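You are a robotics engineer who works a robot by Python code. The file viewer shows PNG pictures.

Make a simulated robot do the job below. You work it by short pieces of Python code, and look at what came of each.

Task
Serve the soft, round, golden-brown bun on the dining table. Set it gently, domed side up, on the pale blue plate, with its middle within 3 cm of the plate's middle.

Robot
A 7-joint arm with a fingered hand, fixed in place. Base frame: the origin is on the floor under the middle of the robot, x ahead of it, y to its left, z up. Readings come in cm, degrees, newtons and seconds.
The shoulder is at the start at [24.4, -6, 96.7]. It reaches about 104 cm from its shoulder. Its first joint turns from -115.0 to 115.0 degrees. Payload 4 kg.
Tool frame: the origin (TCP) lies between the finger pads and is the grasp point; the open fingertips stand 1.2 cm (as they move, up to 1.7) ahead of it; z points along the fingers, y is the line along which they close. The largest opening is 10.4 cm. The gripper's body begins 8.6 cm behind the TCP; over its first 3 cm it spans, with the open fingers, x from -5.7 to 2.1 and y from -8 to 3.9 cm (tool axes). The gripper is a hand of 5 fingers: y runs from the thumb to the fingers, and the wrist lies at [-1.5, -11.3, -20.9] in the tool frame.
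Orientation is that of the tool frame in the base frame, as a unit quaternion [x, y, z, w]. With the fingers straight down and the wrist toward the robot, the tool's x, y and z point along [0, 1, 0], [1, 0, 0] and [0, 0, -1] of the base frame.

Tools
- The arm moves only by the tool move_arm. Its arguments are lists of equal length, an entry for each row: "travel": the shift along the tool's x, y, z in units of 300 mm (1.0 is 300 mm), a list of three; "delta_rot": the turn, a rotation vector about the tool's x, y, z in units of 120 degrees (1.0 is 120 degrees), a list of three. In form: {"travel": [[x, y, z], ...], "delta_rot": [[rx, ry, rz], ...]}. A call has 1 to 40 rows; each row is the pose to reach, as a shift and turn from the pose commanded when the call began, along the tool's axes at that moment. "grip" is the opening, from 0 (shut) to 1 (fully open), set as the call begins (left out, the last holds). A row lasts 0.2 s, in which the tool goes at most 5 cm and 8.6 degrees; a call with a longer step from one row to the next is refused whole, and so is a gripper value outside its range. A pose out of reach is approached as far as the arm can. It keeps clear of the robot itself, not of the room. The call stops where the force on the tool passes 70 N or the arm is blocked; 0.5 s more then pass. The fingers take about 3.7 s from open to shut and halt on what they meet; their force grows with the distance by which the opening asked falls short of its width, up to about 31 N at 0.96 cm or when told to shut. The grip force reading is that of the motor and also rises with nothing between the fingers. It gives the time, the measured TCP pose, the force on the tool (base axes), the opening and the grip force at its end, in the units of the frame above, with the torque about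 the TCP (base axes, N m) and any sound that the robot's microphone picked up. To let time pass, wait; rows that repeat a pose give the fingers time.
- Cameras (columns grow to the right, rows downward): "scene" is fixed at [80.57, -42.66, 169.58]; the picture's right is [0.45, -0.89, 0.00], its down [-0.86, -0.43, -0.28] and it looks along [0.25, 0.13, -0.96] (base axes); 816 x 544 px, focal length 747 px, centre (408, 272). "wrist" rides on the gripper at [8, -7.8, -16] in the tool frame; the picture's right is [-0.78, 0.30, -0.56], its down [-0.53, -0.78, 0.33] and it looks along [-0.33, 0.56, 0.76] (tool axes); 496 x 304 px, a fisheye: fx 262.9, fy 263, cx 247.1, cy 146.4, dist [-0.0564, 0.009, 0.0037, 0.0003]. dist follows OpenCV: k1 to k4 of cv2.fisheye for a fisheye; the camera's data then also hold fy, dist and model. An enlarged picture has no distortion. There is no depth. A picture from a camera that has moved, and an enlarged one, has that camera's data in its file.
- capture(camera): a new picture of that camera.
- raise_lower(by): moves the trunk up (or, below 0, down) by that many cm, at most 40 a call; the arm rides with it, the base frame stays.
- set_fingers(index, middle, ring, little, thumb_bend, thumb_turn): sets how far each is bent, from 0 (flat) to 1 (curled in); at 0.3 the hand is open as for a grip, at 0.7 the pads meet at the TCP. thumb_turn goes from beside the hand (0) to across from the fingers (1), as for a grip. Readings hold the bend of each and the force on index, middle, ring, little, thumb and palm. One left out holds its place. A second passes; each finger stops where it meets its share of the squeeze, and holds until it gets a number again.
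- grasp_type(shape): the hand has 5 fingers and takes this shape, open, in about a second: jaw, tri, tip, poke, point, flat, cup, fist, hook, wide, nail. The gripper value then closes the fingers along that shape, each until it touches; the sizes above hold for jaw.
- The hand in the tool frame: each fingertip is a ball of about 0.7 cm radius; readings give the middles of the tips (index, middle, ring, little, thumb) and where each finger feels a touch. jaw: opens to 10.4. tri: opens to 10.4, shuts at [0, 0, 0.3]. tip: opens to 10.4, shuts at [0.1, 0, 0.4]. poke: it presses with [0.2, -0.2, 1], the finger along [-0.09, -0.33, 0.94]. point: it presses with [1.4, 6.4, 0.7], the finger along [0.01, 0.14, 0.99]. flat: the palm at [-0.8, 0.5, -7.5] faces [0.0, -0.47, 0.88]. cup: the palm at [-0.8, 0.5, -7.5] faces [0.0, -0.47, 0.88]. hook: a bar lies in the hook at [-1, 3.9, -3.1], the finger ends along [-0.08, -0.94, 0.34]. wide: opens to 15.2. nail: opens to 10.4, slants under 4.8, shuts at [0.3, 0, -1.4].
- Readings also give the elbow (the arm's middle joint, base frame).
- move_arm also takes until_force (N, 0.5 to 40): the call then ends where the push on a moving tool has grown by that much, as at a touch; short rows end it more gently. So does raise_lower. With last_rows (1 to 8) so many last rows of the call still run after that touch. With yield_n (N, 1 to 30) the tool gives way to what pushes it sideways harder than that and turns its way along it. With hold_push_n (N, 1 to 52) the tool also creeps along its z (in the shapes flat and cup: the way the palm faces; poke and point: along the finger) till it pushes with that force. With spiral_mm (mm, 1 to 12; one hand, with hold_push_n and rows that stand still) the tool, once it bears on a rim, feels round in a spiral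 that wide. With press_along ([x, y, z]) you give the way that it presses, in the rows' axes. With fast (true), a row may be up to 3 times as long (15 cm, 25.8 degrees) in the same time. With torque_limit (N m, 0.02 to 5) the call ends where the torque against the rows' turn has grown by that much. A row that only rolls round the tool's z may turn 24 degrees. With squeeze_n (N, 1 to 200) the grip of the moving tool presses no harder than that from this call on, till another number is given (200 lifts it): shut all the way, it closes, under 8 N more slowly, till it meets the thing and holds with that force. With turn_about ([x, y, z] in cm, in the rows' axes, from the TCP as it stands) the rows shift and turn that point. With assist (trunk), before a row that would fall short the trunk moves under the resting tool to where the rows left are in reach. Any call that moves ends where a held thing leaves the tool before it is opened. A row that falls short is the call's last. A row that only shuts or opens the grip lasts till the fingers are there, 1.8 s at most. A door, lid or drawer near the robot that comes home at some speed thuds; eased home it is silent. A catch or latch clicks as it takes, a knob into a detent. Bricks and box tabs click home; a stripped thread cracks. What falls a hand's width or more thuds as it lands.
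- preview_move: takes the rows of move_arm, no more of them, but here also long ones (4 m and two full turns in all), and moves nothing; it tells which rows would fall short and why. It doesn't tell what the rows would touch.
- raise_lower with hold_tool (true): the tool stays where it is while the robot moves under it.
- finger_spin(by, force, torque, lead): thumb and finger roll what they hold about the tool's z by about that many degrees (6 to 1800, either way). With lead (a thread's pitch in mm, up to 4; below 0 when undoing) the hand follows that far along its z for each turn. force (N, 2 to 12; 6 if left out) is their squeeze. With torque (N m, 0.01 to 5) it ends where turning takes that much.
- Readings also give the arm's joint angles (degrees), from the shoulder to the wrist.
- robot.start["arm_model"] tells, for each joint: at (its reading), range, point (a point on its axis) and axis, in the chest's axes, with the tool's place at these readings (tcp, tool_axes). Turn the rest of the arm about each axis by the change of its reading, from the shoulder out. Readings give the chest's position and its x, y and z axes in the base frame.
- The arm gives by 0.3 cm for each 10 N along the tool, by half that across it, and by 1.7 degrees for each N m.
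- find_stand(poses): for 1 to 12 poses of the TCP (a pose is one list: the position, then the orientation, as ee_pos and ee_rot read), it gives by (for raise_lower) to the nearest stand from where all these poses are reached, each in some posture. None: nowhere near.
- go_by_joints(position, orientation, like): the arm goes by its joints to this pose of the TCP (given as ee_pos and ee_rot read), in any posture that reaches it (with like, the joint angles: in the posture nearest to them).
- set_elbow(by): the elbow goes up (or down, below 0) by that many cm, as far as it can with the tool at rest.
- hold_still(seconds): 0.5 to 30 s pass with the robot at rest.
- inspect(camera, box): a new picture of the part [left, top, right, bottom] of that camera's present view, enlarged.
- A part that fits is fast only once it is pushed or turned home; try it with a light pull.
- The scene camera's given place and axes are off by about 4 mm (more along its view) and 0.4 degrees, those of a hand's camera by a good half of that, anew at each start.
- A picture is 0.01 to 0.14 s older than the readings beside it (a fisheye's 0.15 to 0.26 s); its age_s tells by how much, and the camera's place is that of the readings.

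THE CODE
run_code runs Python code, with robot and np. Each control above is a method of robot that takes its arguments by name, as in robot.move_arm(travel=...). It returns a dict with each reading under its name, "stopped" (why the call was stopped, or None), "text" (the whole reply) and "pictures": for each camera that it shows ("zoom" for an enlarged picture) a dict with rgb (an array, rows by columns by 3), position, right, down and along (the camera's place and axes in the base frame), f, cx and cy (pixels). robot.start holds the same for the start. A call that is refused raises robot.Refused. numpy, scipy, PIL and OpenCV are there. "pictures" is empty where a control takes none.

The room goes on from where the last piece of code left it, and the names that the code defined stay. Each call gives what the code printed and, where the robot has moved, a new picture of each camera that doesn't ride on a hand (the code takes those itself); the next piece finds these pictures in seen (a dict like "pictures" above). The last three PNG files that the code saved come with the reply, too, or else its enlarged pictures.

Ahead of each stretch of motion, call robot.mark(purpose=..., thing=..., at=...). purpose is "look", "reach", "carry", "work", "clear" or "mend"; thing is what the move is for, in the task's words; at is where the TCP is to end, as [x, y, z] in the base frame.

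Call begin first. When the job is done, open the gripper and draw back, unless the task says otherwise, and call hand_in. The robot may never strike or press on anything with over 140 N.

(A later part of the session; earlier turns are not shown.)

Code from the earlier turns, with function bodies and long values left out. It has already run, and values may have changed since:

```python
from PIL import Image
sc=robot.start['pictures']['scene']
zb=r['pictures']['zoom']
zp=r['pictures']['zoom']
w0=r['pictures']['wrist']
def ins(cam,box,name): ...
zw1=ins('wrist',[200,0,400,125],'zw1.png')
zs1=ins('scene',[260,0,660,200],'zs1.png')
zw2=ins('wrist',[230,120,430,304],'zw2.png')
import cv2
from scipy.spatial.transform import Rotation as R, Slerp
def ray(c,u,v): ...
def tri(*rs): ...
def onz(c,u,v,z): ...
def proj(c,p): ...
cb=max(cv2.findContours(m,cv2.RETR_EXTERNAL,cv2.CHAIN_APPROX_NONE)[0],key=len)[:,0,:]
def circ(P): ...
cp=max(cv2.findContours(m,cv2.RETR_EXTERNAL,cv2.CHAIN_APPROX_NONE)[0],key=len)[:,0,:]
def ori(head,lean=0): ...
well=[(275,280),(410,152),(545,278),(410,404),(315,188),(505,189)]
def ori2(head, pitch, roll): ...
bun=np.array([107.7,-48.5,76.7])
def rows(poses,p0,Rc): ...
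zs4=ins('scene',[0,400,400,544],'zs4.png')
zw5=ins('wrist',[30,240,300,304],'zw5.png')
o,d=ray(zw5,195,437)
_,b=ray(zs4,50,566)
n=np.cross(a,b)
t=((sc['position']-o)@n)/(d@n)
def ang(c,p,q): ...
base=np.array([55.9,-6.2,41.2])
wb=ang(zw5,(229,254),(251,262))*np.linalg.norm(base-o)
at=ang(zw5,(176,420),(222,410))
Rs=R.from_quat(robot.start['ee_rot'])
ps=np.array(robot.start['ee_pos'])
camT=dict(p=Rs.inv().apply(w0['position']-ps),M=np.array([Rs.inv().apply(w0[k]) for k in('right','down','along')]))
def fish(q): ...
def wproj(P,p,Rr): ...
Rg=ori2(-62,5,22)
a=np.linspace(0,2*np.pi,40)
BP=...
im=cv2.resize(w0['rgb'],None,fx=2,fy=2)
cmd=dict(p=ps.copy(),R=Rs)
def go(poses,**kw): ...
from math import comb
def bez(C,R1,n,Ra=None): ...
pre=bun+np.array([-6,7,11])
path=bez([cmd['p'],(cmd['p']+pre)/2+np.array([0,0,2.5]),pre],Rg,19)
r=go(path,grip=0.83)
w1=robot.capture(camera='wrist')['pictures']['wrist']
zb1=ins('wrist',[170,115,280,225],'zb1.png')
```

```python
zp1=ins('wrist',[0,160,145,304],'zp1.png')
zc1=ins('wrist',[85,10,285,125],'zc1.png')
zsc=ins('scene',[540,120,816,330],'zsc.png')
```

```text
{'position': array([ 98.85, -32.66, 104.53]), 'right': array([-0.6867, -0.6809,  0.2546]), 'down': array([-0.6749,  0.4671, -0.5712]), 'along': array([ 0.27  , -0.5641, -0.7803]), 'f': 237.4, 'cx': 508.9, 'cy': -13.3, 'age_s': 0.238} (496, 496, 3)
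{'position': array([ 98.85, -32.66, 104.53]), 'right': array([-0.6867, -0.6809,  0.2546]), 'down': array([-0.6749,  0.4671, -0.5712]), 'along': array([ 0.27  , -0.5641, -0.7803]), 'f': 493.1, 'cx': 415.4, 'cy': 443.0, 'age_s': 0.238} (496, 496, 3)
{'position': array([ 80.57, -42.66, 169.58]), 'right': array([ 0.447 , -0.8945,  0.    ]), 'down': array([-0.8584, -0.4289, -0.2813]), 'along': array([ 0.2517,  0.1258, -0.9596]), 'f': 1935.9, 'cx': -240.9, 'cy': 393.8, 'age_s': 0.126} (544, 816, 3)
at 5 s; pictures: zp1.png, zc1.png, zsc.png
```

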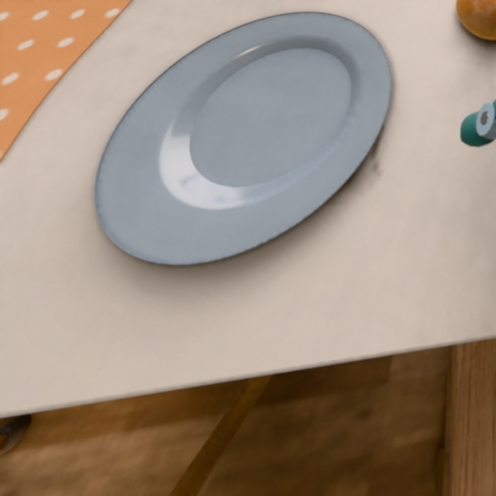

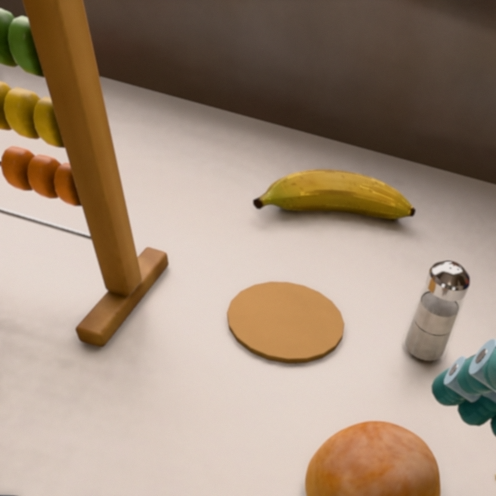

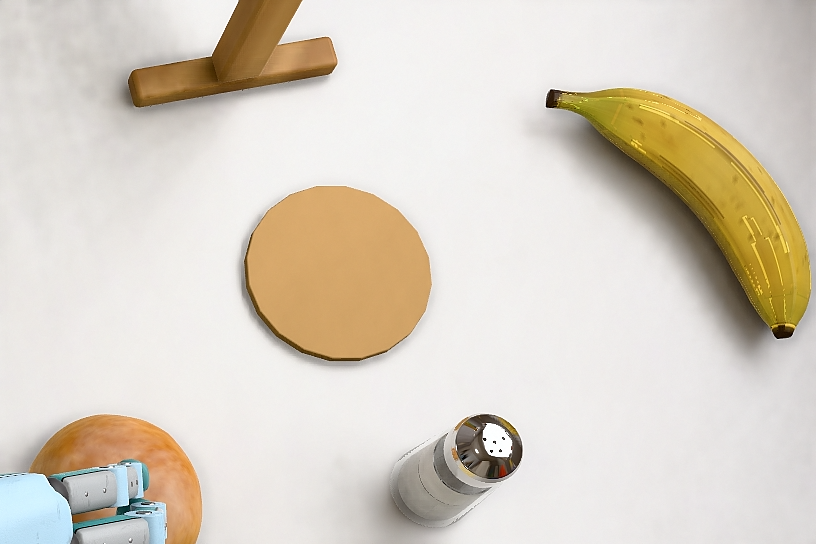

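```python
from scipy.optimize import least_squares
def cont(m): return max(cv2.findContours(m.astype(np.uint8),cv2.RETR_EXTERNAL,cv2.CHAIN_APPROX_NONE)[0],key=cv2.contourArea)[:,0,:]
im=zp1['rgb'].astype(int);m=(im[...,2]-im[...,0])>-3;m[280:]=0;m[:,420:]=0
cp1=cont(m)
well1=[(191,145),(235,186),(300,167),(351,88),(310,48),(250,65),(207,102),(335,133)]
for z in (74.5,75,75.5,76,76.5,77):
    print(z,'rim',circ(np.array([onz(zp1,*p,z) for p in cp1])),circ(np.array([onz(zp,*p,z) for p in cp]))[:2],'well',circ(np.array([onz(zp1,*p,z) for p in well1]))[:2],circ(np.array([onz(zp,*p,z) for p in well]))[:2])
print('coaster',tri(ray(zc1,285.5,318),ray(zsc,339,271)))
print('banana',tri(ray(zc1,258,203),ray(zsc,552,98)),tri(ray(zc1,413,212),ray(zsc,783,332)))
print('shaker',tri(ray(zc1,450,267),ray(zsc,497,440)))
def fray(c,u,v):
    K=np.array([[c['f'],0,c['cx']],[0,c['fy'],c['cy']],[0,0,1]])
    x,y=cv2.fisheye.undistortPoints(np.array([[[u,v]]],float),K,c['dist'].reshape(4,1))[0,0]
    d=c['along']+c['right']*x+c['down']*y;return c['position'],d/np.linalg.norm(d)
print('yellow corner',tri(fray(w1,288.5,162),ray(sc,596,379)))
print('orange corner',tri(fray(w1,10.5,110.5),ray(sc,478,61)))
hsv=cv2.cvtColor(zb1['rgb'],cv2.COLOR_RGB2HSV);cb1=cont((hsv[...,1]>125)&(hsv[...,0]<30))
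def model(x,zt=74.4):
    cx,cy,a,b,ph,h0,h1=x
    t=np.linspace(0,2*np.pi,72,endpoint=False);P=[]
    for e in np.linspace(-np.pi/2,np.pi/2,41):
        rr=np.cos(e) if e>0 else np.cos(e)**0.6; z=zt+h0+(h1 if e>0 else h0)*np.sin(e)
        X=a*rr*np.cos(t);Y=b*rr*np.sin(t)
        P.append(np.c_[cx+X*np.cos(ph)-Y*np.sin(ph),cy+X*np.sin(ph)+Y*np.cos(ph),np.full(72,z)])
    return np.vstack(P)
dirs=np.c_[np.cos(np.linspace(0,2*np.pi,36,endpoint=False)),np.sin(np.linspace(0,2*np.pi,36,endpoint=False))]
def res(x):
    P=model(x);o=[]
    for c,cc,dist in((zb,cb,97),(zb1,cb1,33)):
        uv=proj(c,P).T;o.append(((uv@dirs.T).max(0)-(cc@dirs.T).max(0))*dist/c['f'])
    return np.concatenate(o)
s=least_squares(res,[107.7,-48.5,4.6,4.4,0,2,3.5]);print(s.x.round(2),np.std(s.fun))
print('centroid tri',tri(ray(zb,*cb.mean(0)),ray(zb1,*cb1.mean(0))))
print('texture spot',tri(ray(zb,378,240),ray(zb1,270,200)))
```

```text
74.5 rim (array([112.87, -24.75]), np.float64(10.14), np.float64(0.032)) (array([112.46, -25.55]), np.float64(9.64)) well (array([112.28, -25.17]), np.float64(5.85)) (array([112.1 , -25.77]), np.float64(5.7))
75 rim (array([112.63, -24.88]), np.float64(9.97), np.float64(0.032)) (array([112.29, -25.64]), np.float64(9.59)) well (array([112.06, -25.29]), np.float64(5.75)) (array([111.94, -25.86]), np.float64(5.67))
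75.5 rim (array([112.4 , -25.01]), np.float64(9.8), np.float64(0.031)) (array([112.13, -25.73]), np.float64(9.54)) well (array([111.83, -25.42]), np.float64(5.65)) (array([111.77, -25.95]), np.float64(5.64))
76 rim (array([112.17, -25.14]), np.float64(9.63), np.float64(0.03)) (array([111.96, -25.82]), np.float64(9.49)) well (array([111.61, -25.54]), np.float64(5.55)) (array([111.6 , -26.04]), np.float64(5.61))
76.5 rim (array([111.93, -25.28]), np.float64(9.46), np.float64(0.03)) (array([111.79, -25.91]), np.float64(9.43)) well (array([111.39, -25.67]), np.float64(5.46)) (array([111.44, -26.13]), np.float64(5.58))
77 rim (array([111.7 , -25.41]), np.float64(9.3), np.float64(0.029)) (array([111.62, -26.  ]), np.float64(9.38)) well (array([111.16, -25.79]), np.float64(5.36)) (array([111.27, -26.22]), np.float64(5.55))
coaster (array([125.12541295, -54.14864627,  74.61654733]), [0.2, 0.2])
banana (array([138.20189095, -60.39943698,  76.37114893]), [0.1, 0.1]) (array([131.12671139, -75.36444148,  76.37707048]), [0.01, 0.01])
shaker (array([116.70401376, -62.8662455 ,  82.85409404]), [0.09, 0.09])
yellow corner (array([103.58872974, -57.99598209,  74.1091263 ]), [0.02, 0.02])
orange corner (array([137.87419152, -24.95669486,  75.44725637]), [0.26, 0.26])
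[ 1.0796e+02 -4.8580e+01  4.7200e+00  4.4500e+00 -4.0000e-02  7.0000e-02
  6.0900e+00] 0.15901499296420718
centroid tri (array([107.83640203, -48.62783726,  74.93122922]), [0.2, 0.2])
texture spot (array([107.23939969, -47.34234168,  79.57849081]), [0.09, 0.09])
at 5 s; pictures: none, as the robot has not moved
```

```python
im=zb1['rgb'].astype(int)
cb1n=cont(cv2.morphologyEx((((im[...,0]-im[...,2])>68)).astype(np.uint8),cv2.MORPH_OPEN,np.ones((5,5))))
a=zb1['rgb'].copy();cv2.polylines(a,[cb1],True,(255,0,0),1);cv2.polylines(a,[cb1n],True,(0,255,0),1)
im=zb['rgb'].astype(int)
cbn=cont(cv2.morphologyEx((((im[...,0]-im[...,2])>55)).astype(np.uint8),cv2.MORPH_OPEN,np.ones((5,5))))
b=zb['rgb'].copy();cv2.polylines(b,[cb],True,(255,0,0),1);cv2.polylines(b,[cbn],True,(0,255,0),1)
Image.fromarray(np.hstack([a,b[24:520,160:660]])).resize((1494,744)).save('c.png')
cb1=cb1n;cb=cbn
def cen(c): M=cv2.moments(c);return M['m10']/M['m00'],M['m01']/M['m00']
print('centroid tri',tri(ray(zb,*cen(cb)),ray(zb1,*cen(cb1))))
s=least_squares(res,[107.7,-48.5,4.6,4.4,0,2,3.5]);np.set_printoptions(suppress=True);print(s.x.round(2),np.std(s.fun))
```

```text
centroid tri (array([107.98741948, -48.61678674,  75.39074258]), [0.04, 0.04])
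[107.97 -48.58   4.64   4.45   0.3    0.49   5.63] 0.07728243709387264
at 5 s; pictures: c.png
```

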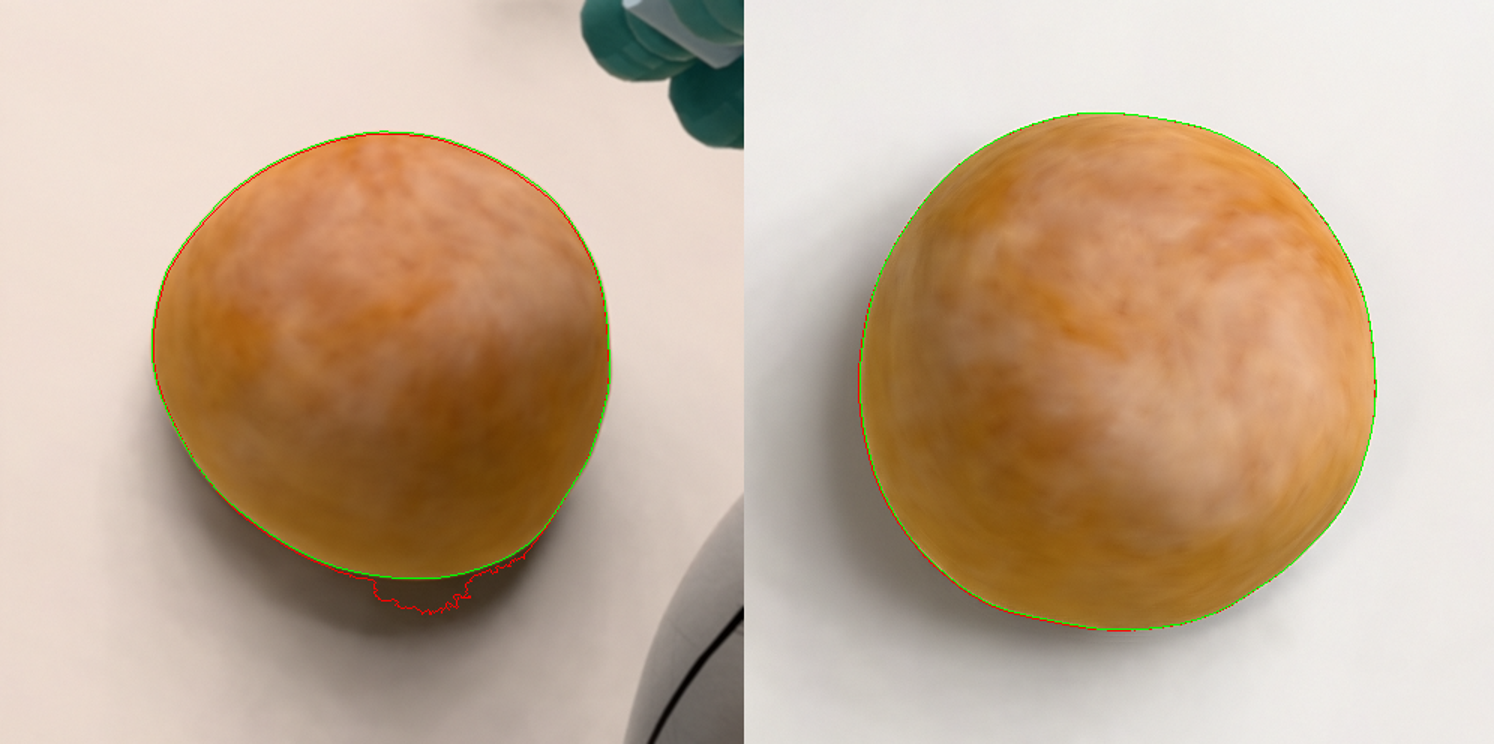

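```python
R1=R.from_quat(r['ee_rot']) if 'ee_rot' in r else Rg
def adj(c,e,Rt=None):
    dp=e[:3];dr=np.radians(e[3:])
    if Rt is not None: dp=Rt.apply(dp);dr=Rt.apply(dr)
    Q=R.from_rotvec(dr);o=dict(c);o['position']=c['position']+dp
    for k in('right','down','along'):o[k]=Q.apply(c[k])
    return o
obs=[ # (on table?, [(cam, which, uv)])
 (1,[(zw1,0,(85,198)),(zs1,'s',(32.5,73))]),
 (1,[(zw1,0,(148,313)),(zs1,'s',(148,271.5))]),
 (1,[(zw1,0,(238,292)),(zs1,'s',(445,124)),(w1,1,(10.5,110.5))]),
 (1,[(zw2,0,(165,240)),(sc,'s',(399,439))]),
 (1,[(w1,1,(288.5,162)),(sc,'s',(596,379))]),
 (0,[(zw1,0,(377,412)),(zsc,'s',(552,98)),(zc1,1,(258,203))]),
 (0,[(zsc,'s',(783,332)),(zc1,1,(413,212))]),
 (2,[(zsc,'s',(339,271)),(zc1,1,(285.5,318))]),
 (0,[(zw1,0,(461,315)),(zs1,'s',(773,119))]),
]
def C(c,wh,x): return adj(c,x[:6]) if wh=='s' else adj(c,x[6:12],Rs if wh==0 else Rg)
def rr(c,uv): return fray(c,*uv) if c.get('model')=='fisheye' else ray(c,*uv)
def resb(x):
    o=list(x[:3]/0.4)+list(x[3:6]/0.3)+list(x[6:9]/0.2)+list(x[9:12]/0.2)
    zt=x[12];px,py,zr,rr_,zw,rw=x[13:19]
    for i,(t,ob) in enumerate(obs):
        P=x[19+3*i:22+3*i]
        for c,wh,uv in ob:
            oo,d=rr(C(c,wh,x),uv);v=P-oo;o+=list(np.cross(v/np.linalg.norm(v),d)*c['f']/1.2)
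        if t==1:o.append((P[2]-zt-0.15)/0.08)
        if t==2:o.append((P[2]-zt-0.5)/0.2)
    for c,wh,pp,z,rad,sg in((zp,'s',cp[::len(cp)//12],zr,rr_,.06),(zp1,1,cp1[::len(cp1)//12],zr,rr_,.12),(zp,'s',well,zw,rw,.06),(zp1,1,well1,zw,rw,.15)):
        cc=C(c,wh,x)
        for p in pp:o.append((np.linalg.norm(onz(cc,*p,z)[:2]-[px,py])-rad)/sg)
    return np.array(o)
x0=np.r_[np.zeros(12),74.3,111.8,-25.6,76.3,9.5,75,5.7,np.concatenate([tri(*[rr(c,uv) for c,_,uv in ob])[0] for _,ob in obs])]
sb=least_squares(resb,x0);cov=np.linalg.inv(sb.jac.T@sb.jac);X=sb.x
print(X[:19].round(2),'\n',np.sqrt(np.diag(cov))[:19].round(2),2*sb.cost,len(sb.fun))
zbA=C(zb,'s',X);zb1A=C(zb1,1,X)
def res2(x):
    P=model(x,X[12]);o=[]
    for c,cc,dist in((zbA,cb,97),(zb1A,cb1,33)):
        uv=proj(c,P).T;o.append(((uv@dirs.T).max(0)-(cc@dirs.T).max(0))*dist/c['f'])
    return np.concatenate(o)
s=least_squares(res2,[107.7,-48.5,4.6,4.4,0,2,3.5]);print(s.x.round(2),np.std(s.fun))
```

```text
[  0.     0.24   0.01   0.21  -0.01  -0.14  -0.04  -0.     0.01  -0.07
  -0.05  -0.05  74.82 111.86 -25.4   76.58   9.44  75.4    5.66] 
 [0.29 0.29 0.33 0.17 0.18 0.18 0.16 0.16 0.19 0.14 0.13 0.14 0.27 0.23
 0.15 0.29 0.05 0.31 0.04] 9.42879534377556 118
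[107.59 -48.01   4.52   4.38   0.1    1.57   4.71] 0.060981252535054396
at 5 s; pictures: none, as the robot has not moved
```

```python
G=np.array([108.0,-47.9,77.0])
path=bez([cmd['p'],[107.6,-47.5,86.5],G+[0,0,7],G],Rg,12)
BM=model(s.x,X[12]);tw=np.array([[0.57,6.92,-0.39],[-1.08,6.97,-0.32],[-2.82,7.12,-0.65],[-4.24,6.51,-2.47],[-0.07,-7.09,-0.52]])
cl=[min(np.linalg.norm(BM-t,axis=1).min() for t in p+Rr.apply(tw))-0.7 for p,Rr in path];print(np.round(cl,1))
pv=robot.preview_move(**rows(path,cmd['p'],cmd['R']))['text'];print(pv)
if min(cl)>0.9 and pv.startswith('every'):
    robot.mark(purpose='reach',thing='golden-brown bun',at=G.tolist())
    r=go(path)
    w2=robot.capture(camera='wrist')['pictures']['wrist'];Image.fromarray(w2['rgb']).resize((992,608)).save('w2.png')
    zs=ins('scene',[450,230,660,390],'zs.png')
```

```text
[6.8 6.6 6.3 6.  5.7 5.3 4.4 3.4 2.5 2.1 2.  1.9]
every row is in reach
fingertips at the last pose, as now bent (base frame): [[111.6, -53.7, 78.3], [110.3, -54.6, 77.6], [108.8, -55.5, 77.4], [106.7, -55.8, 78.5], [104.5, -41.7, 77.0]]
clock: 9.1
ee_pos: [107.92, -47.79, 77.23]
ee_rot: [0.95, 0.245, 0.194, -0.005]
force: [-0.4, 0.5, 0.3]
ft_torque: [0.04, -0.01, -0.01]
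finger_gap: 12.61
grasp_force: 0.0
shape: wide
bend: [0.25, 0.24, 0.23, 0.2, 0.0, 1.0]
finger forces: [0.0, 0.1, 0.1, 0.1, 0.0, 0.0]
fingertips: [[0.57, 6.92, -0.39], [-1.08, 6.97, -0.32], [-2.82, 7.12, -0.65], [-4.24, 6.51, -2.47], [-0.07, -7.09, -0.52]]
joint angles: [18.1, 72.9, -25.7, 42.6, 23.9, 21.8, 33.9]
elbow: [63.4, -20.59, 105.6]
joints allow a turn about the tool's z of: [20.0, -60.0]
trunk travel left (down, up): [-50.2, 40.8]
chest position: [24.61, -0.07, 96.72]
chest axes: [[1.0, 0.0, -0.0013], [0.0, 1.0, 0.0008], [0.0013, -0.0008, 1.0]]
{'position': array([ 80.57, -42.66, 169.58]), 'right': array([ 0.447 , -0.8945,  0.    ]), 'down': array([-0.8584, -0.4289, -0.2813]), 'along': array([ 0.2517,  0.1258, -0.9596]), 'f': 2540.9, 'cx': -91.8, 'cy': 142.8, 'age_s': 0.102} (544, 816, 3)
at 9 s; pictures: scene, w2.png, zs.png
```

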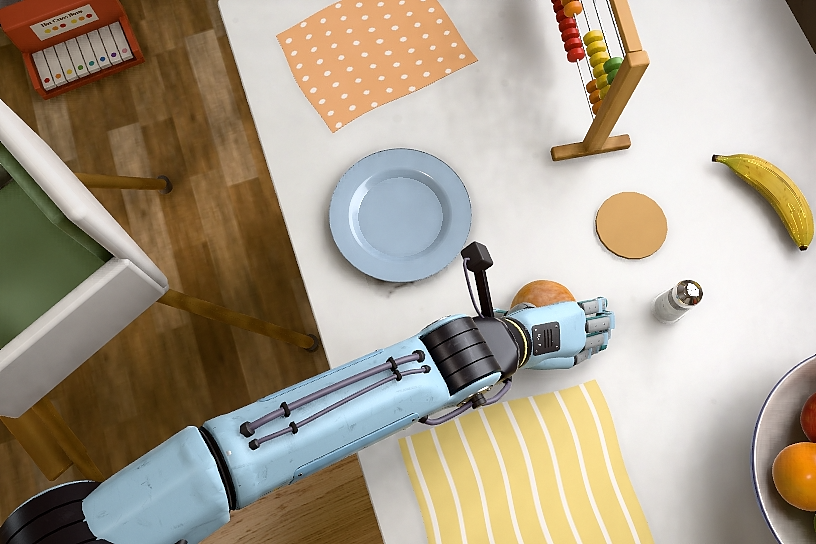

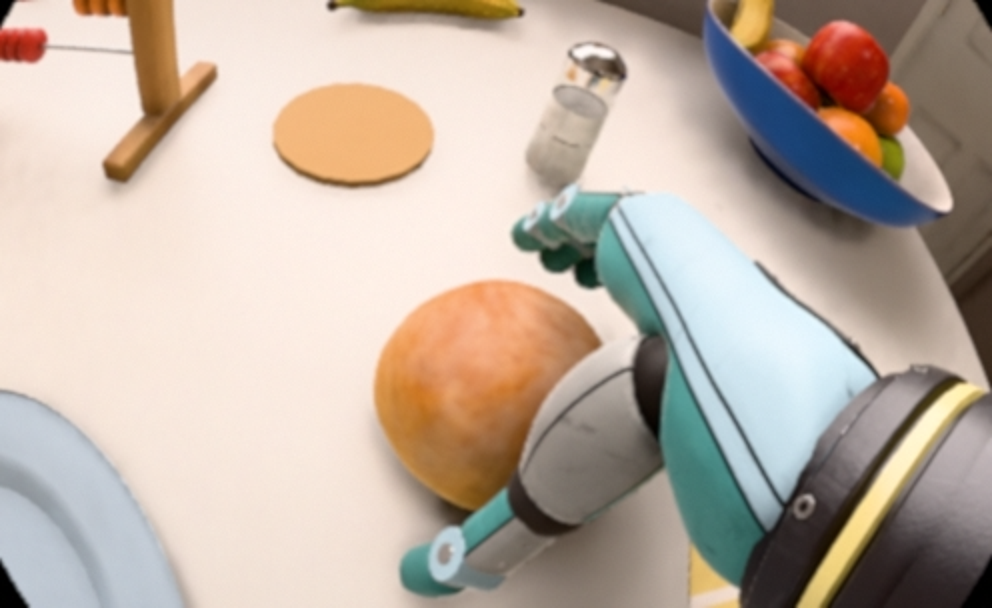

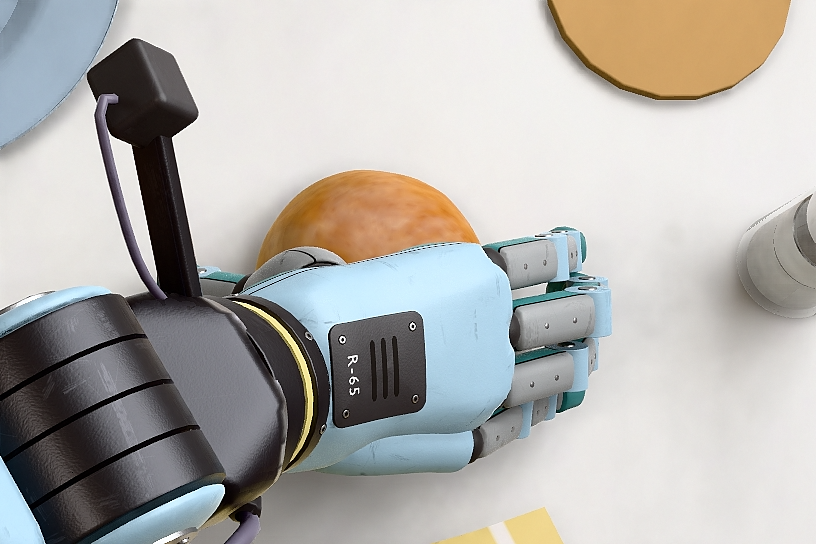

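```python
zb2=ins('wrist',[170,110,330,270],'zb2.png')
zc2=ins('wrist',[120,20,235,115],'zc2.png')
a=zb2['rgb'].copy();uv=proj(C(zb2,1,X),BM).T;cv2.polylines(a,[cv2.convexHull(uv.astype(np.int32))],True,(0,255,0),1)
def coast(c,box=None,th=60):
    im=c['rgb'].astype(int);m=((im[...,0]-im[...,2])>th)&(im[...,0]>165)
    if box: mm=np.zeros_like(m);mm[box[1]:box[3],box[0]:box[2]]=1;m&=mm
    return cont(m)
k2=coast(zc2);k1=coast(zc1,(215,270,360,375));ks=coast(zsc,(230,170,450,380))
b=zc2['rgb'].copy();cv2.polylines(b,[k2],True,(0,255,0),1)
Image.fromarray(np.hstack([a,b])).save('c.png')
for z in (74.5,75,75.5):
    print(z,[circ(np.array([onz(C(c,w,X),*p,z) for p in k[::5]]))[:2] for c,w,k in((zc2,1,k2),(zc1,1,k1),(zsc,'s',ks))])
for z in (76,76.5,77): print(z,[round(float(np.linalg.norm((lambda o,d:o+d*(z-o[2])/d[2])(*fray(C(w2,1,X),u/2,v/2))[:2]-X[13:15])),2) for u,v in[(5,390),(100,452),(180,595)]])
```

```text
{'position': array([104.88, -38.91,  94.25]), 'right': array([-0.6882, -0.6798,  0.2532]), 'down': array([-0.6734,  0.4688, -0.5716]), 'along': array([ 0.27  , -0.5639, -0.7805]), 'f': 712.2, 'cx': 238.1, 'cy': 107.5, 'age_s': 0.247} (496, 496, 3)
{'position': array([104.88, -38.91,  94.25]), 'right': array([-0.6882, -0.6798,  0.2532]), 'down': array([-0.6734,  0.4688, -0.5716]), 'along': array([ 0.27  , -0.5639, -0.7805]), 'f': 901.7, 'cx': 537.6, 'cy': 569.2, 'age_s': 0.247} (496, 496, 3)
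74.5 [(array([125.79, -54.83]), np.float64(5.03)), (array([125.44, -54.41]), np.float64(4.8)), (array([125.  , -53.76]), np.float64(4.75))]
75 [(array([125.26, -54.42]), np.float64(4.9)), (array([124.99, -54.05]), np.float64(4.72)), (array([124.77, -53.7 ]), np.float64(4.72))]
75.5 [(array([124.73, -54.02]), np.float64(4.78)), (array([124.55, -53.69]), np.float64(4.64)), (array([124.53, -53.64]), np.float64(4.7))]
76 [9.72, 9.33, 9.33]
76.5 [9.51, 9.37, 9.49]
77 [9.31, 9.42, 9.65]
at 9 s; pictures: zb2.png, zc2.png, c.png
```

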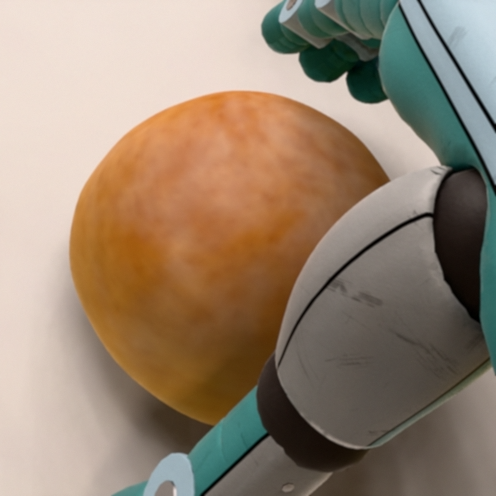

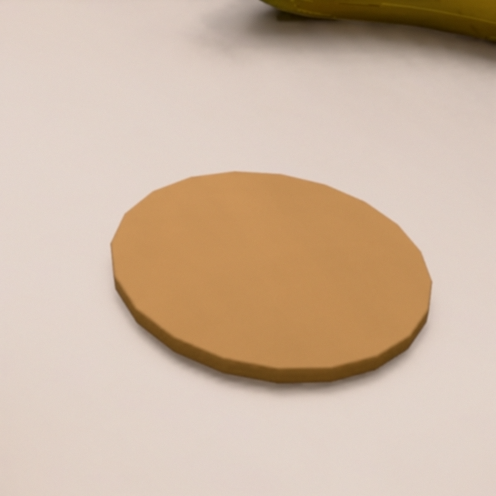

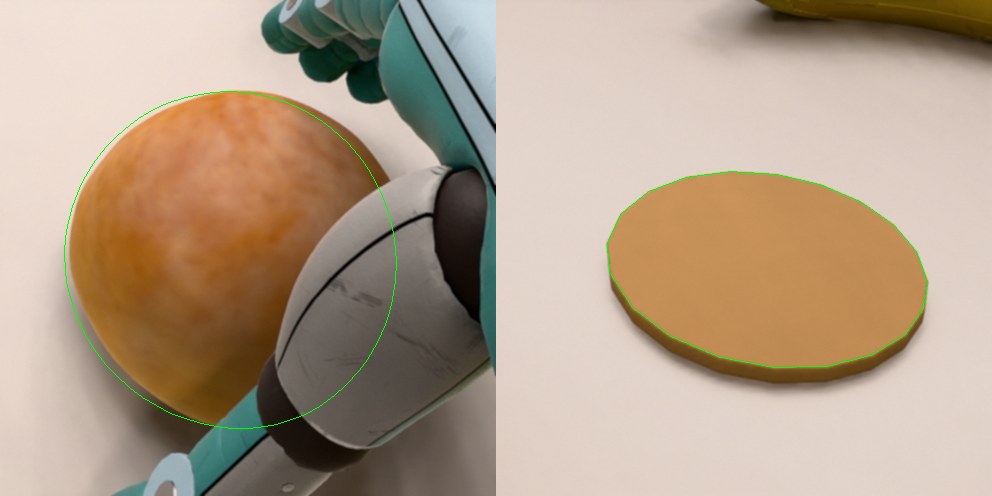

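```python
robot.mark(purpose='reach',thing='golden-brown bun',at=G.tolist())
r=go([(cmd['p'],cmd['R'])],grip=0,squeeze_n=5)
zb3=ins('wrist',[170,110,330,290],'zb3.png')
zs=ins('scene',[450,230,660,390],'zs.png')
```

```text
clock: 14.8
ee_pos: [107.92, -47.79, 77.24]
ee_rot: [0.95, 0.245, 0.194, -0.005]
force: [0.8, 0.1, 0.9]
mean force: [0.28, -0.18, 0.01]
ft_torque: [-0.04, 0.03, -0.02]
finger_gap: 2.08
grasp_force: 5.2
shape: wide
bend: [0.7, 0.71, 0.71, 0.44, 0.53, 0.99]
finger forces: [0.0, 0.0, 0.0, 0.0, 0.0, 0.1]
fingertips: [[0.75, 0.38, 0.41], [-1.14, 0.2, 0.53], [-2.82, 0.09, 0.15], [-4.36, 4.28, -1.26], [0.13, -4.11, 0.26]]
joint angles: [18.1, 72.9, -25.7, 42.6, 23.9, 21.8, 33.9]
elbow: [63.4, -20.59, 105.6]
joints allow a turn about the tool's z of: [20.0, -60.0]
trunk travel left (down, up): [-50.2, 40.8]
chest position: [24.57, -0.13, 96.73]
chest axes: [[1.0, 0.0, -0.0013], [0.0, 1.0, 0.0008], [0.0013, -0.0008, 1.0]]
{'position': array([104.89, -38.9 ,  94.25]), 'right': array([-0.688 , -0.6799,  0.2534]), 'down': array([-0.6736,  0.4687, -0.5714]), 'along': array([ 0.2698, -0.5639, -0.7806]), 'f': 623.2, 'cx': 239.0, 'cy': 90.4, 'age_s': 0.25} (496, 496, 3)
{'position': array([ 80.57, -42.66, 169.58]), 'right': array([ 0.447 , -0.8945,  0.    ]), 'down': array([-0.8584, -0.4289, -0.2813]), 'along': array([ 0.2517,  0.1258, -0.9596]), 'f': 2540.9, 'cx': -91.8, 'cy': 142.8, 'age_s': 0.109} (544, 816, 3)
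at 15 s; pictures: scene, zb3.png, zs.png
```

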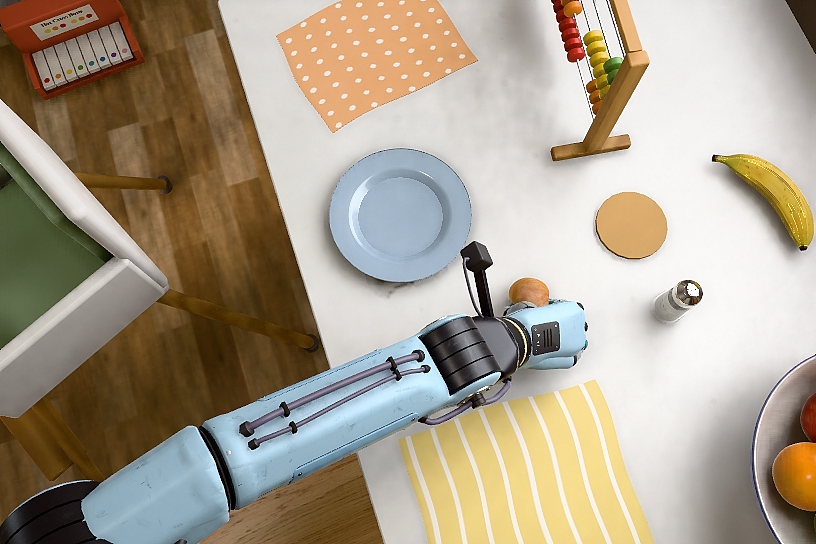

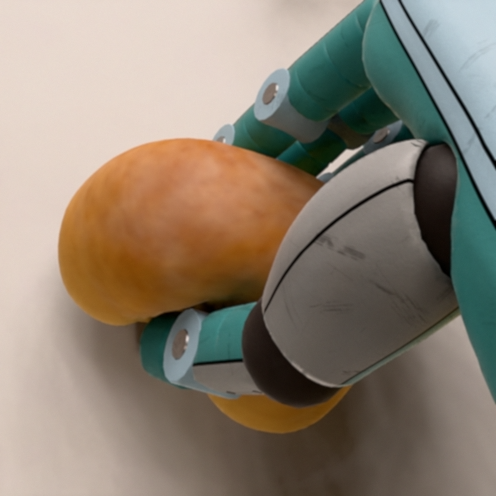

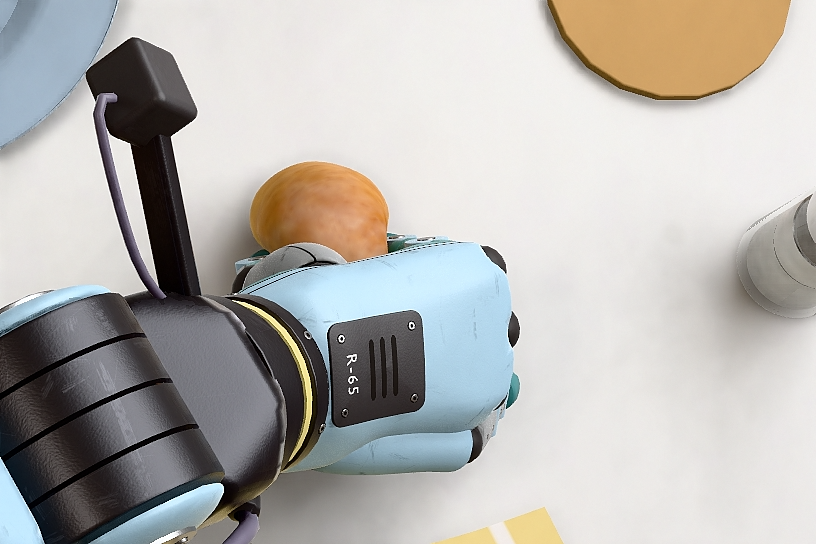

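```python
robot.mark(purpose='mend',thing='golden-brown bun',at=G.tolist())
r=go([(cmd['p'],cmd['R'])],grip=0.43)
zb3=ins('wrist',[170,110,330,290],'zb3.png')
zs=ins('scene',[450,230,660,390],'zs.png')
```

```text
clock: 16.5
ee_pos: [107.91, -47.79, 77.22]
ee_rot: [0.95, 0.245, 0.194, -0.005]
force: [-0.4, -0.9, -0.8]
mean force: [-0.2, -0.26, 0.07]
ft_torque: [0.0, 0.01, -0.01]
finger_gap: 6.43
grasp_force: 0.0
shape: wide
bend: [0.45, 0.45, 0.45, 0.45, 0.46, 0.99]
finger forces: [0.0, 0.0, 0.0, 0.0, 0.1, 0.0]
fingertips: [[0.56, 4.04, 0.37], [-1.06, 4.01, 0.53], [-2.65, 4.0, -0.06], [-4.17, 4.32, -1.11], [-0.04, -4.14, 0.3]]
joint angles: [18.1, 72.9, -25.7, 42.6, 23.9, 21.8, 33.9]
elbow: [63.4, -20.59, 105.6]
joints allow a turn about the tool's z of: [20.0, -60.0]
trunk travel left (down, up): [-50.2, 40.8]
chest position: [24.58, -0.13, 96.73]
chest axes: [[1.0, 0.0, -0.0013], [0.0, 1.0, 0.0008], [0.0013, -0.0008, 1.0]]
{'position': array([104.89, -38.9 ,  94.24]), 'right': array([-0.6881, -0.6799,  0.2534]), 'down': array([-0.6736,  0.4688, -0.5713]), 'along': array([ 0.2697, -0.5639, -0.7806]), 'f': 623.2, 'cx': 239.0, 'cy': 90.4, 'age_s': 0.243} (496, 496, 3)
{'position': array([ 80.57, -42.66, 169.58]), 'right': array([ 0.447 , -0.8945,  0.    ]), 'down': array([-0.8584, -0.4289, -0.2813]), 'along': array([ 0.2517,  0.1258, -0.9596]), 'f': 2540.9, 'cx': -91.8, 'cy': 142.8, 'age_s': 0.098} (544, 816, 3)
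at 17 s; pictures: scene, zb3.png, zs.png
```

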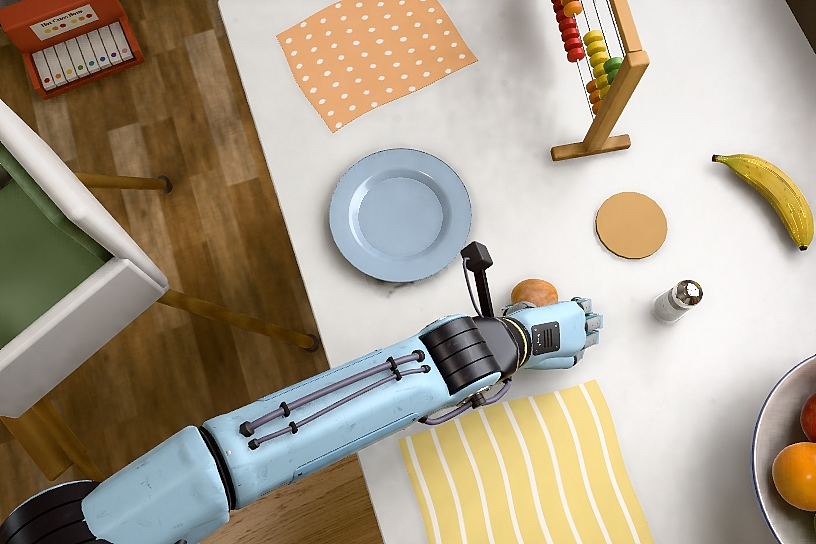

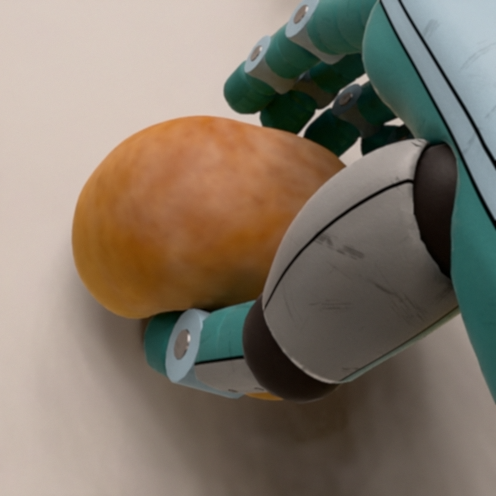

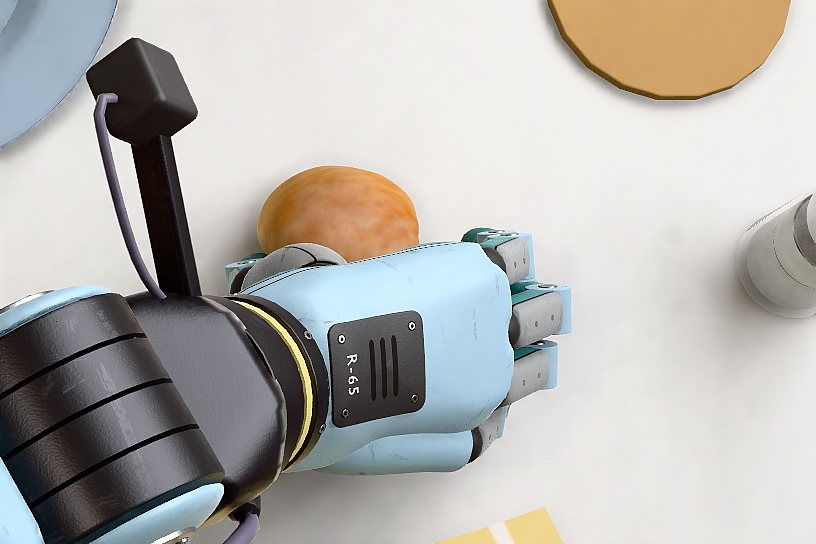

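```python
r=robot.hold_still(seconds=3);print(r['text'])
zb4=ins('wrist',[170,110,330,290],'zb4.png')
zs=ins('scene',[450,230,660,390],'zs.png')
```

```text
clock: 19.5
ee_pos: [107.91, -47.78, 77.22]
ee_rot: [0.95, 0.245, 0.194, -0.005]
force: [-1.0, 0.2, 0.0]
mean force: [-0.06, 0.24, -0.04]
ft_torque: [0.0, -0.01, -0.02]
finger_gap: 6.48
grasp_force: 0.2
shape: wide
bend: [0.45, 0.45, 0.45, 0.45, 0.46, 0.99]
finger forces: [0.0, 0.0, 0.0, 0.0, 0.0, 0.0]
fingertips: [[0.56, 4.04, 0.37], [-1.06, 4.01, 0.53], [-2.65, 4.0, -0.06], [-4.17, 4.32, -1.11], [-0.04, -4.14, 0.3]]
joint angles: [18.0, 72.9, -25.7, 42.6, 23.9, 21.8, 33.9]
elbow: [63.4, -20.59, 105.6]
trunk travel left (down, up): [-50.2, 40.8]
chest position: [24.58, -0.13, 96.73]
chest axes: [[1.0, 0.0, -0.0013], [0.0, 1.0, 0.0008], [0.0013, -0.0008, 1.0]]
{'position': array([104.89, -38.9 ,  94.24]), 'right': array([-0.6881, -0.6799,  0.2534]), 'down': array([-0.6736,  0.4688, -0.5713]), 'along': array([ 0.2697, -0.5639, -0.7806]), 'f': 623.2, 'cx': 239.0, 'cy': 90.4, 'age_s': 0.222} (496, 496, 3)
{'position': array([ 80.57, -42.66, 169.58]), 'right': array([ 0.447 , -0.8945,  0.    ]), 'down': array([-0.8584, -0.4289, -0.2813]), 'along': array([ 0.2517,  0.1258, -0.9596]), 'f': 2540.9, 'cx': -91.8, 'cy': 142.8, 'age_s': 0.11} (544, 816, 3)
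at 20 s; pictures: scene, zb4.png, zs.png
```

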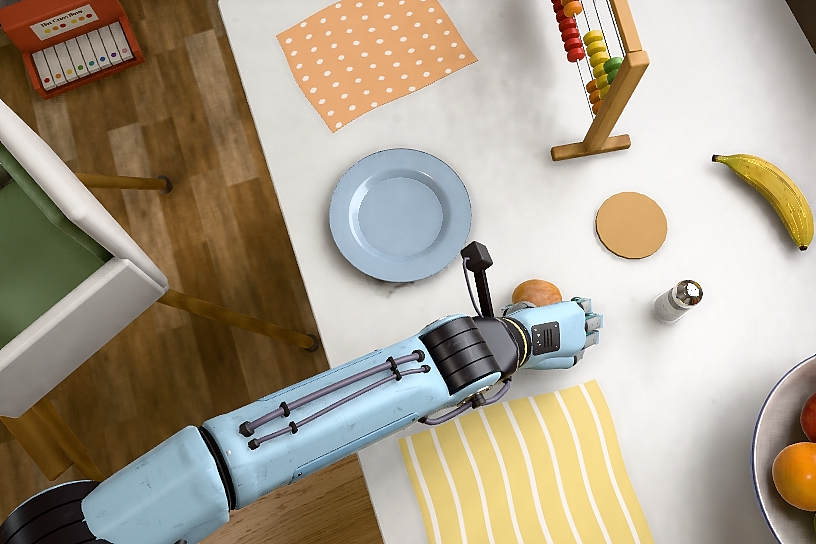

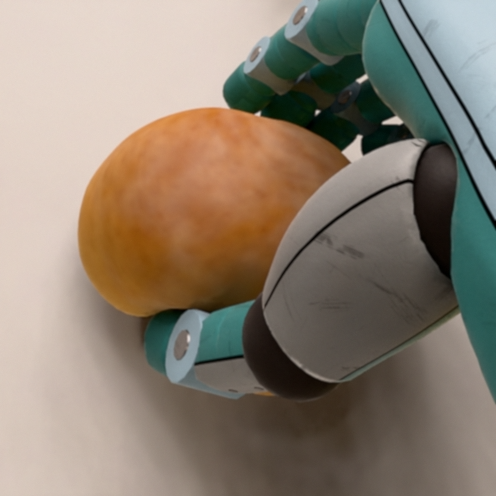

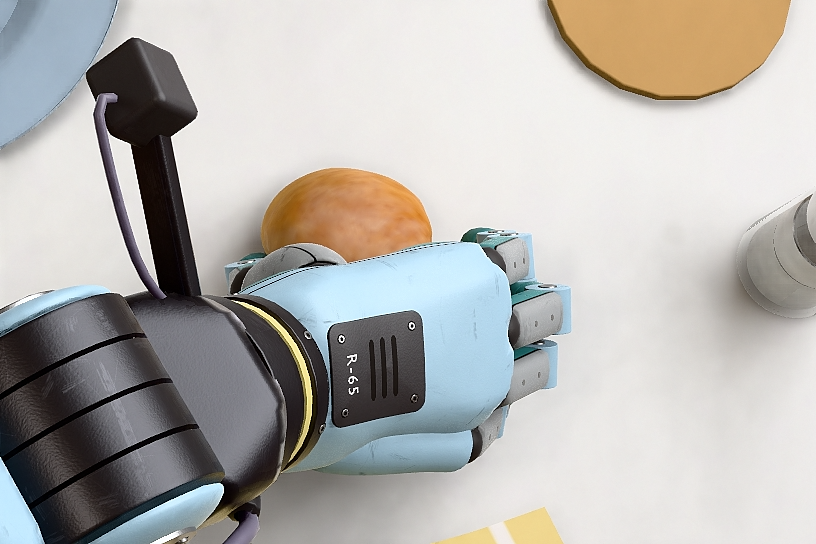

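```python
r=robot.hold_still(seconds=12);print(r['text'])
zb5=ins('wrist',[170,110,330,290],'zb5.png')
zs=ins('scene',[450,230,660,390],'zs.png')
```

```text
clock: 31.5
ee_pos: [107.91, -47.78, 77.22]
ee_rot: [0.95, 0.245, 0.194, -0.005]
force: [0.5, -0.2, 0.8]
mean force: [-0.08, 0.25, 0.0]
ft_torque: [-0.02, -0.01, 0.01]
finger_gap: 6.48
grasp_force: 0.0
shape: wide
bend: [0.45, 0.45, 0.45, 0.45, 0.46, 0.99]
finger forces: [0.0, 0.0, 0.0, 0.1, 0.0, 0.1]
fingertips: [[0.56, 4.04, 0.37], [-1.06, 4.01, 0.53], [-2.65, 4.0, -0.06], [-4.17, 4.32, -1.11], [-0.04, -4.14, 0.3]]
joint angles: [18.0, 72.9, -25.7, 42.6, 23.9, 21.8, 33.9]
elbow: [63.4, -20.59, 105.6]
trunk travel left (down, up): [-50.2, 40.8]
chest position: [24.58, -0.13, 96.73]
chest axes: [[1.0, 0.0, -0.0013], [0.0, 1.0, 0.0008], [0.0013, -0.0008, 1.0]]
{'position': array([104.89, -38.9 ,  94.24]), 'right': array([-0.6881, -0.6799,  0.2534]), 'down': array([-0.6736,  0.4688, -0.5713]), 'along': array([ 0.2697, -0.5638, -0.7807]), 'f': 623.2, 'cx': 239.0, 'cy': 90.4, 'age_s': 0.237} (496, 496, 3)
{'position': array([ 80.57, -42.66, 169.58]), 'right': array([ 0.447 , -0.8945,  0.    ]), 'down': array([-0.8584, -0.4289, -0.2813]), 'along': array([ 0.2517,  0.1258, -0.9596]), 'f': 2540.9, 'cx': -91.8, 'cy': 142.8, 'age_s': 0.125} (544, 816, 3)
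at 32 s; pictures: scene, zb5.png, zs.png
```

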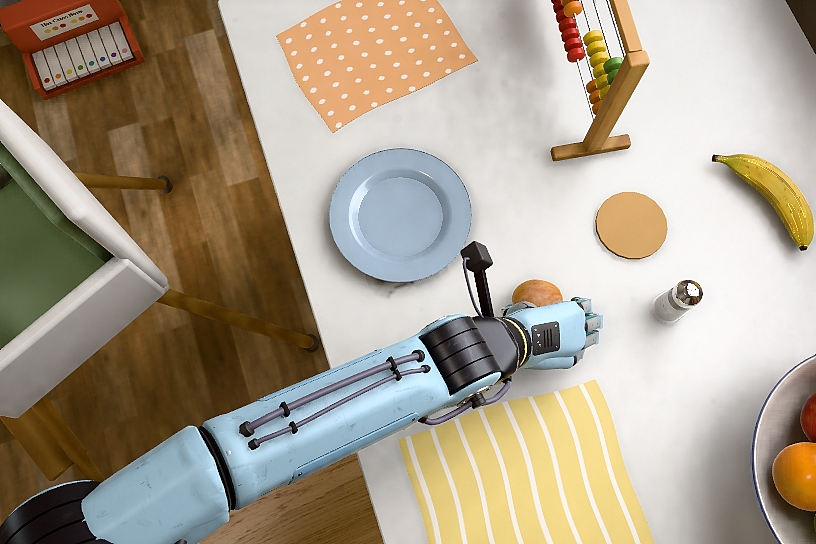

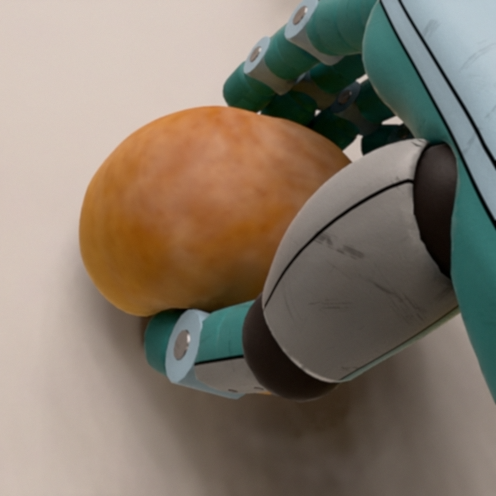

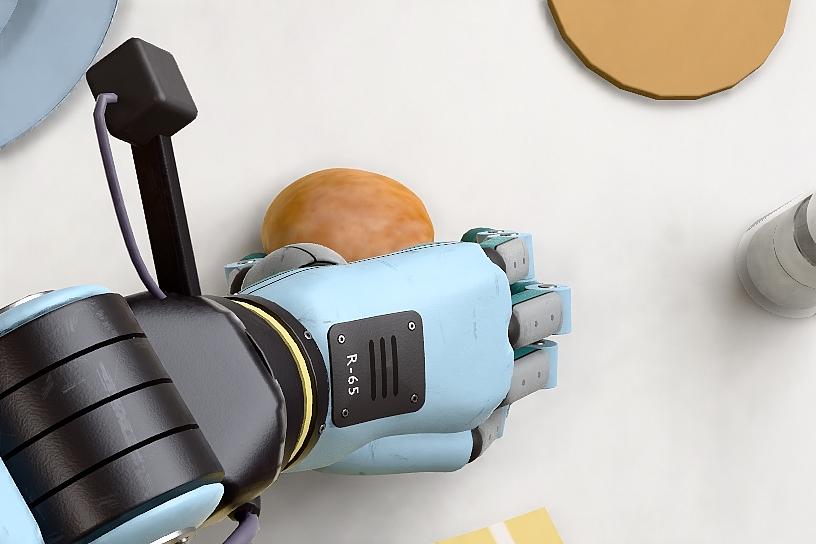

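```python
robot.mark(purpose='mend',thing='golden-brown bun',at=G.tolist())
r=go([(cmd['p'],cmd['R'])],grip=0.31,squeeze_n=2)
zb6=ins('wrist',[170,110,330,290],'zb6.png')
zs=ins('scene',[450,230,660,390],'zs.png')
```

```text
clock: 32.8
ee_pos: [107.92, -47.79, 77.22]
ee_rot: [0.95, 0.245, 0.194, -0.005]
force: [-0.2, 0.7, 0.9]
mean force: [0.1, 0.15, 0.05]
ft_torque: [-0.03, 0.0, -0.04]
finger_gap: 4.95
grasp_force: 1.9
shape: wide
bend: [0.51, 0.51, 0.54, 0.55, 0.51, 1.0]
finger forces: [0.1, 0.0, 0.0, 0.0, 0.0, 0.1]
fingertips: [[0.6, 3.1, 0.43], [-1.13, 3.22, 0.44], [-2.67, 2.87, 0.01], [-4.3, 2.85, -1.22], [0.02, -3.29, 0.35]]
joint angles: [18.1, 72.9, -25.7, 42.6, 23.9, 21.8, 33.9]
elbow: [63.4, -20.59, 105.6]
joints allow a turn about the tool's z of: [20.0, -60.0]
trunk travel left (down, up): [-50.2, 40.8]
chest position: [24.58, -0.13, 96.73]
chest axes: [[1.0, 0.0, -0.0013], [0.0, 1.0, 0.0008], [0.0013, -0.0008, 1.0]]
{'position': array([104.89, -38.9 ,  94.24]), 'right': array([-0.688 , -0.6799,  0.2535]), 'down': array([-0.6736,  0.4686, -0.5714]), 'along': array([ 0.2698, -0.564 , -0.7805]), 'f': 623.2, 'cx': 239.0, 'cy': 90.4, 'age_s': 0.225} (496, 496, 3)
{'position': array([ 80.57, -42.66, 169.58]), 'right': array([ 0.447 , -0.8945,  0.    ]), 'down': array([-0.8584, -0.4289, -0.2813]), 'along': array([ 0.2517,  0.1258, -0.9596]), 'f': 2540.9, 'cx': -91.8, 'cy': 142.8, 'age_s': 0.113} (544, 816, 3)
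at 33 s; pictures: scene, zb6.png, zs.png
```

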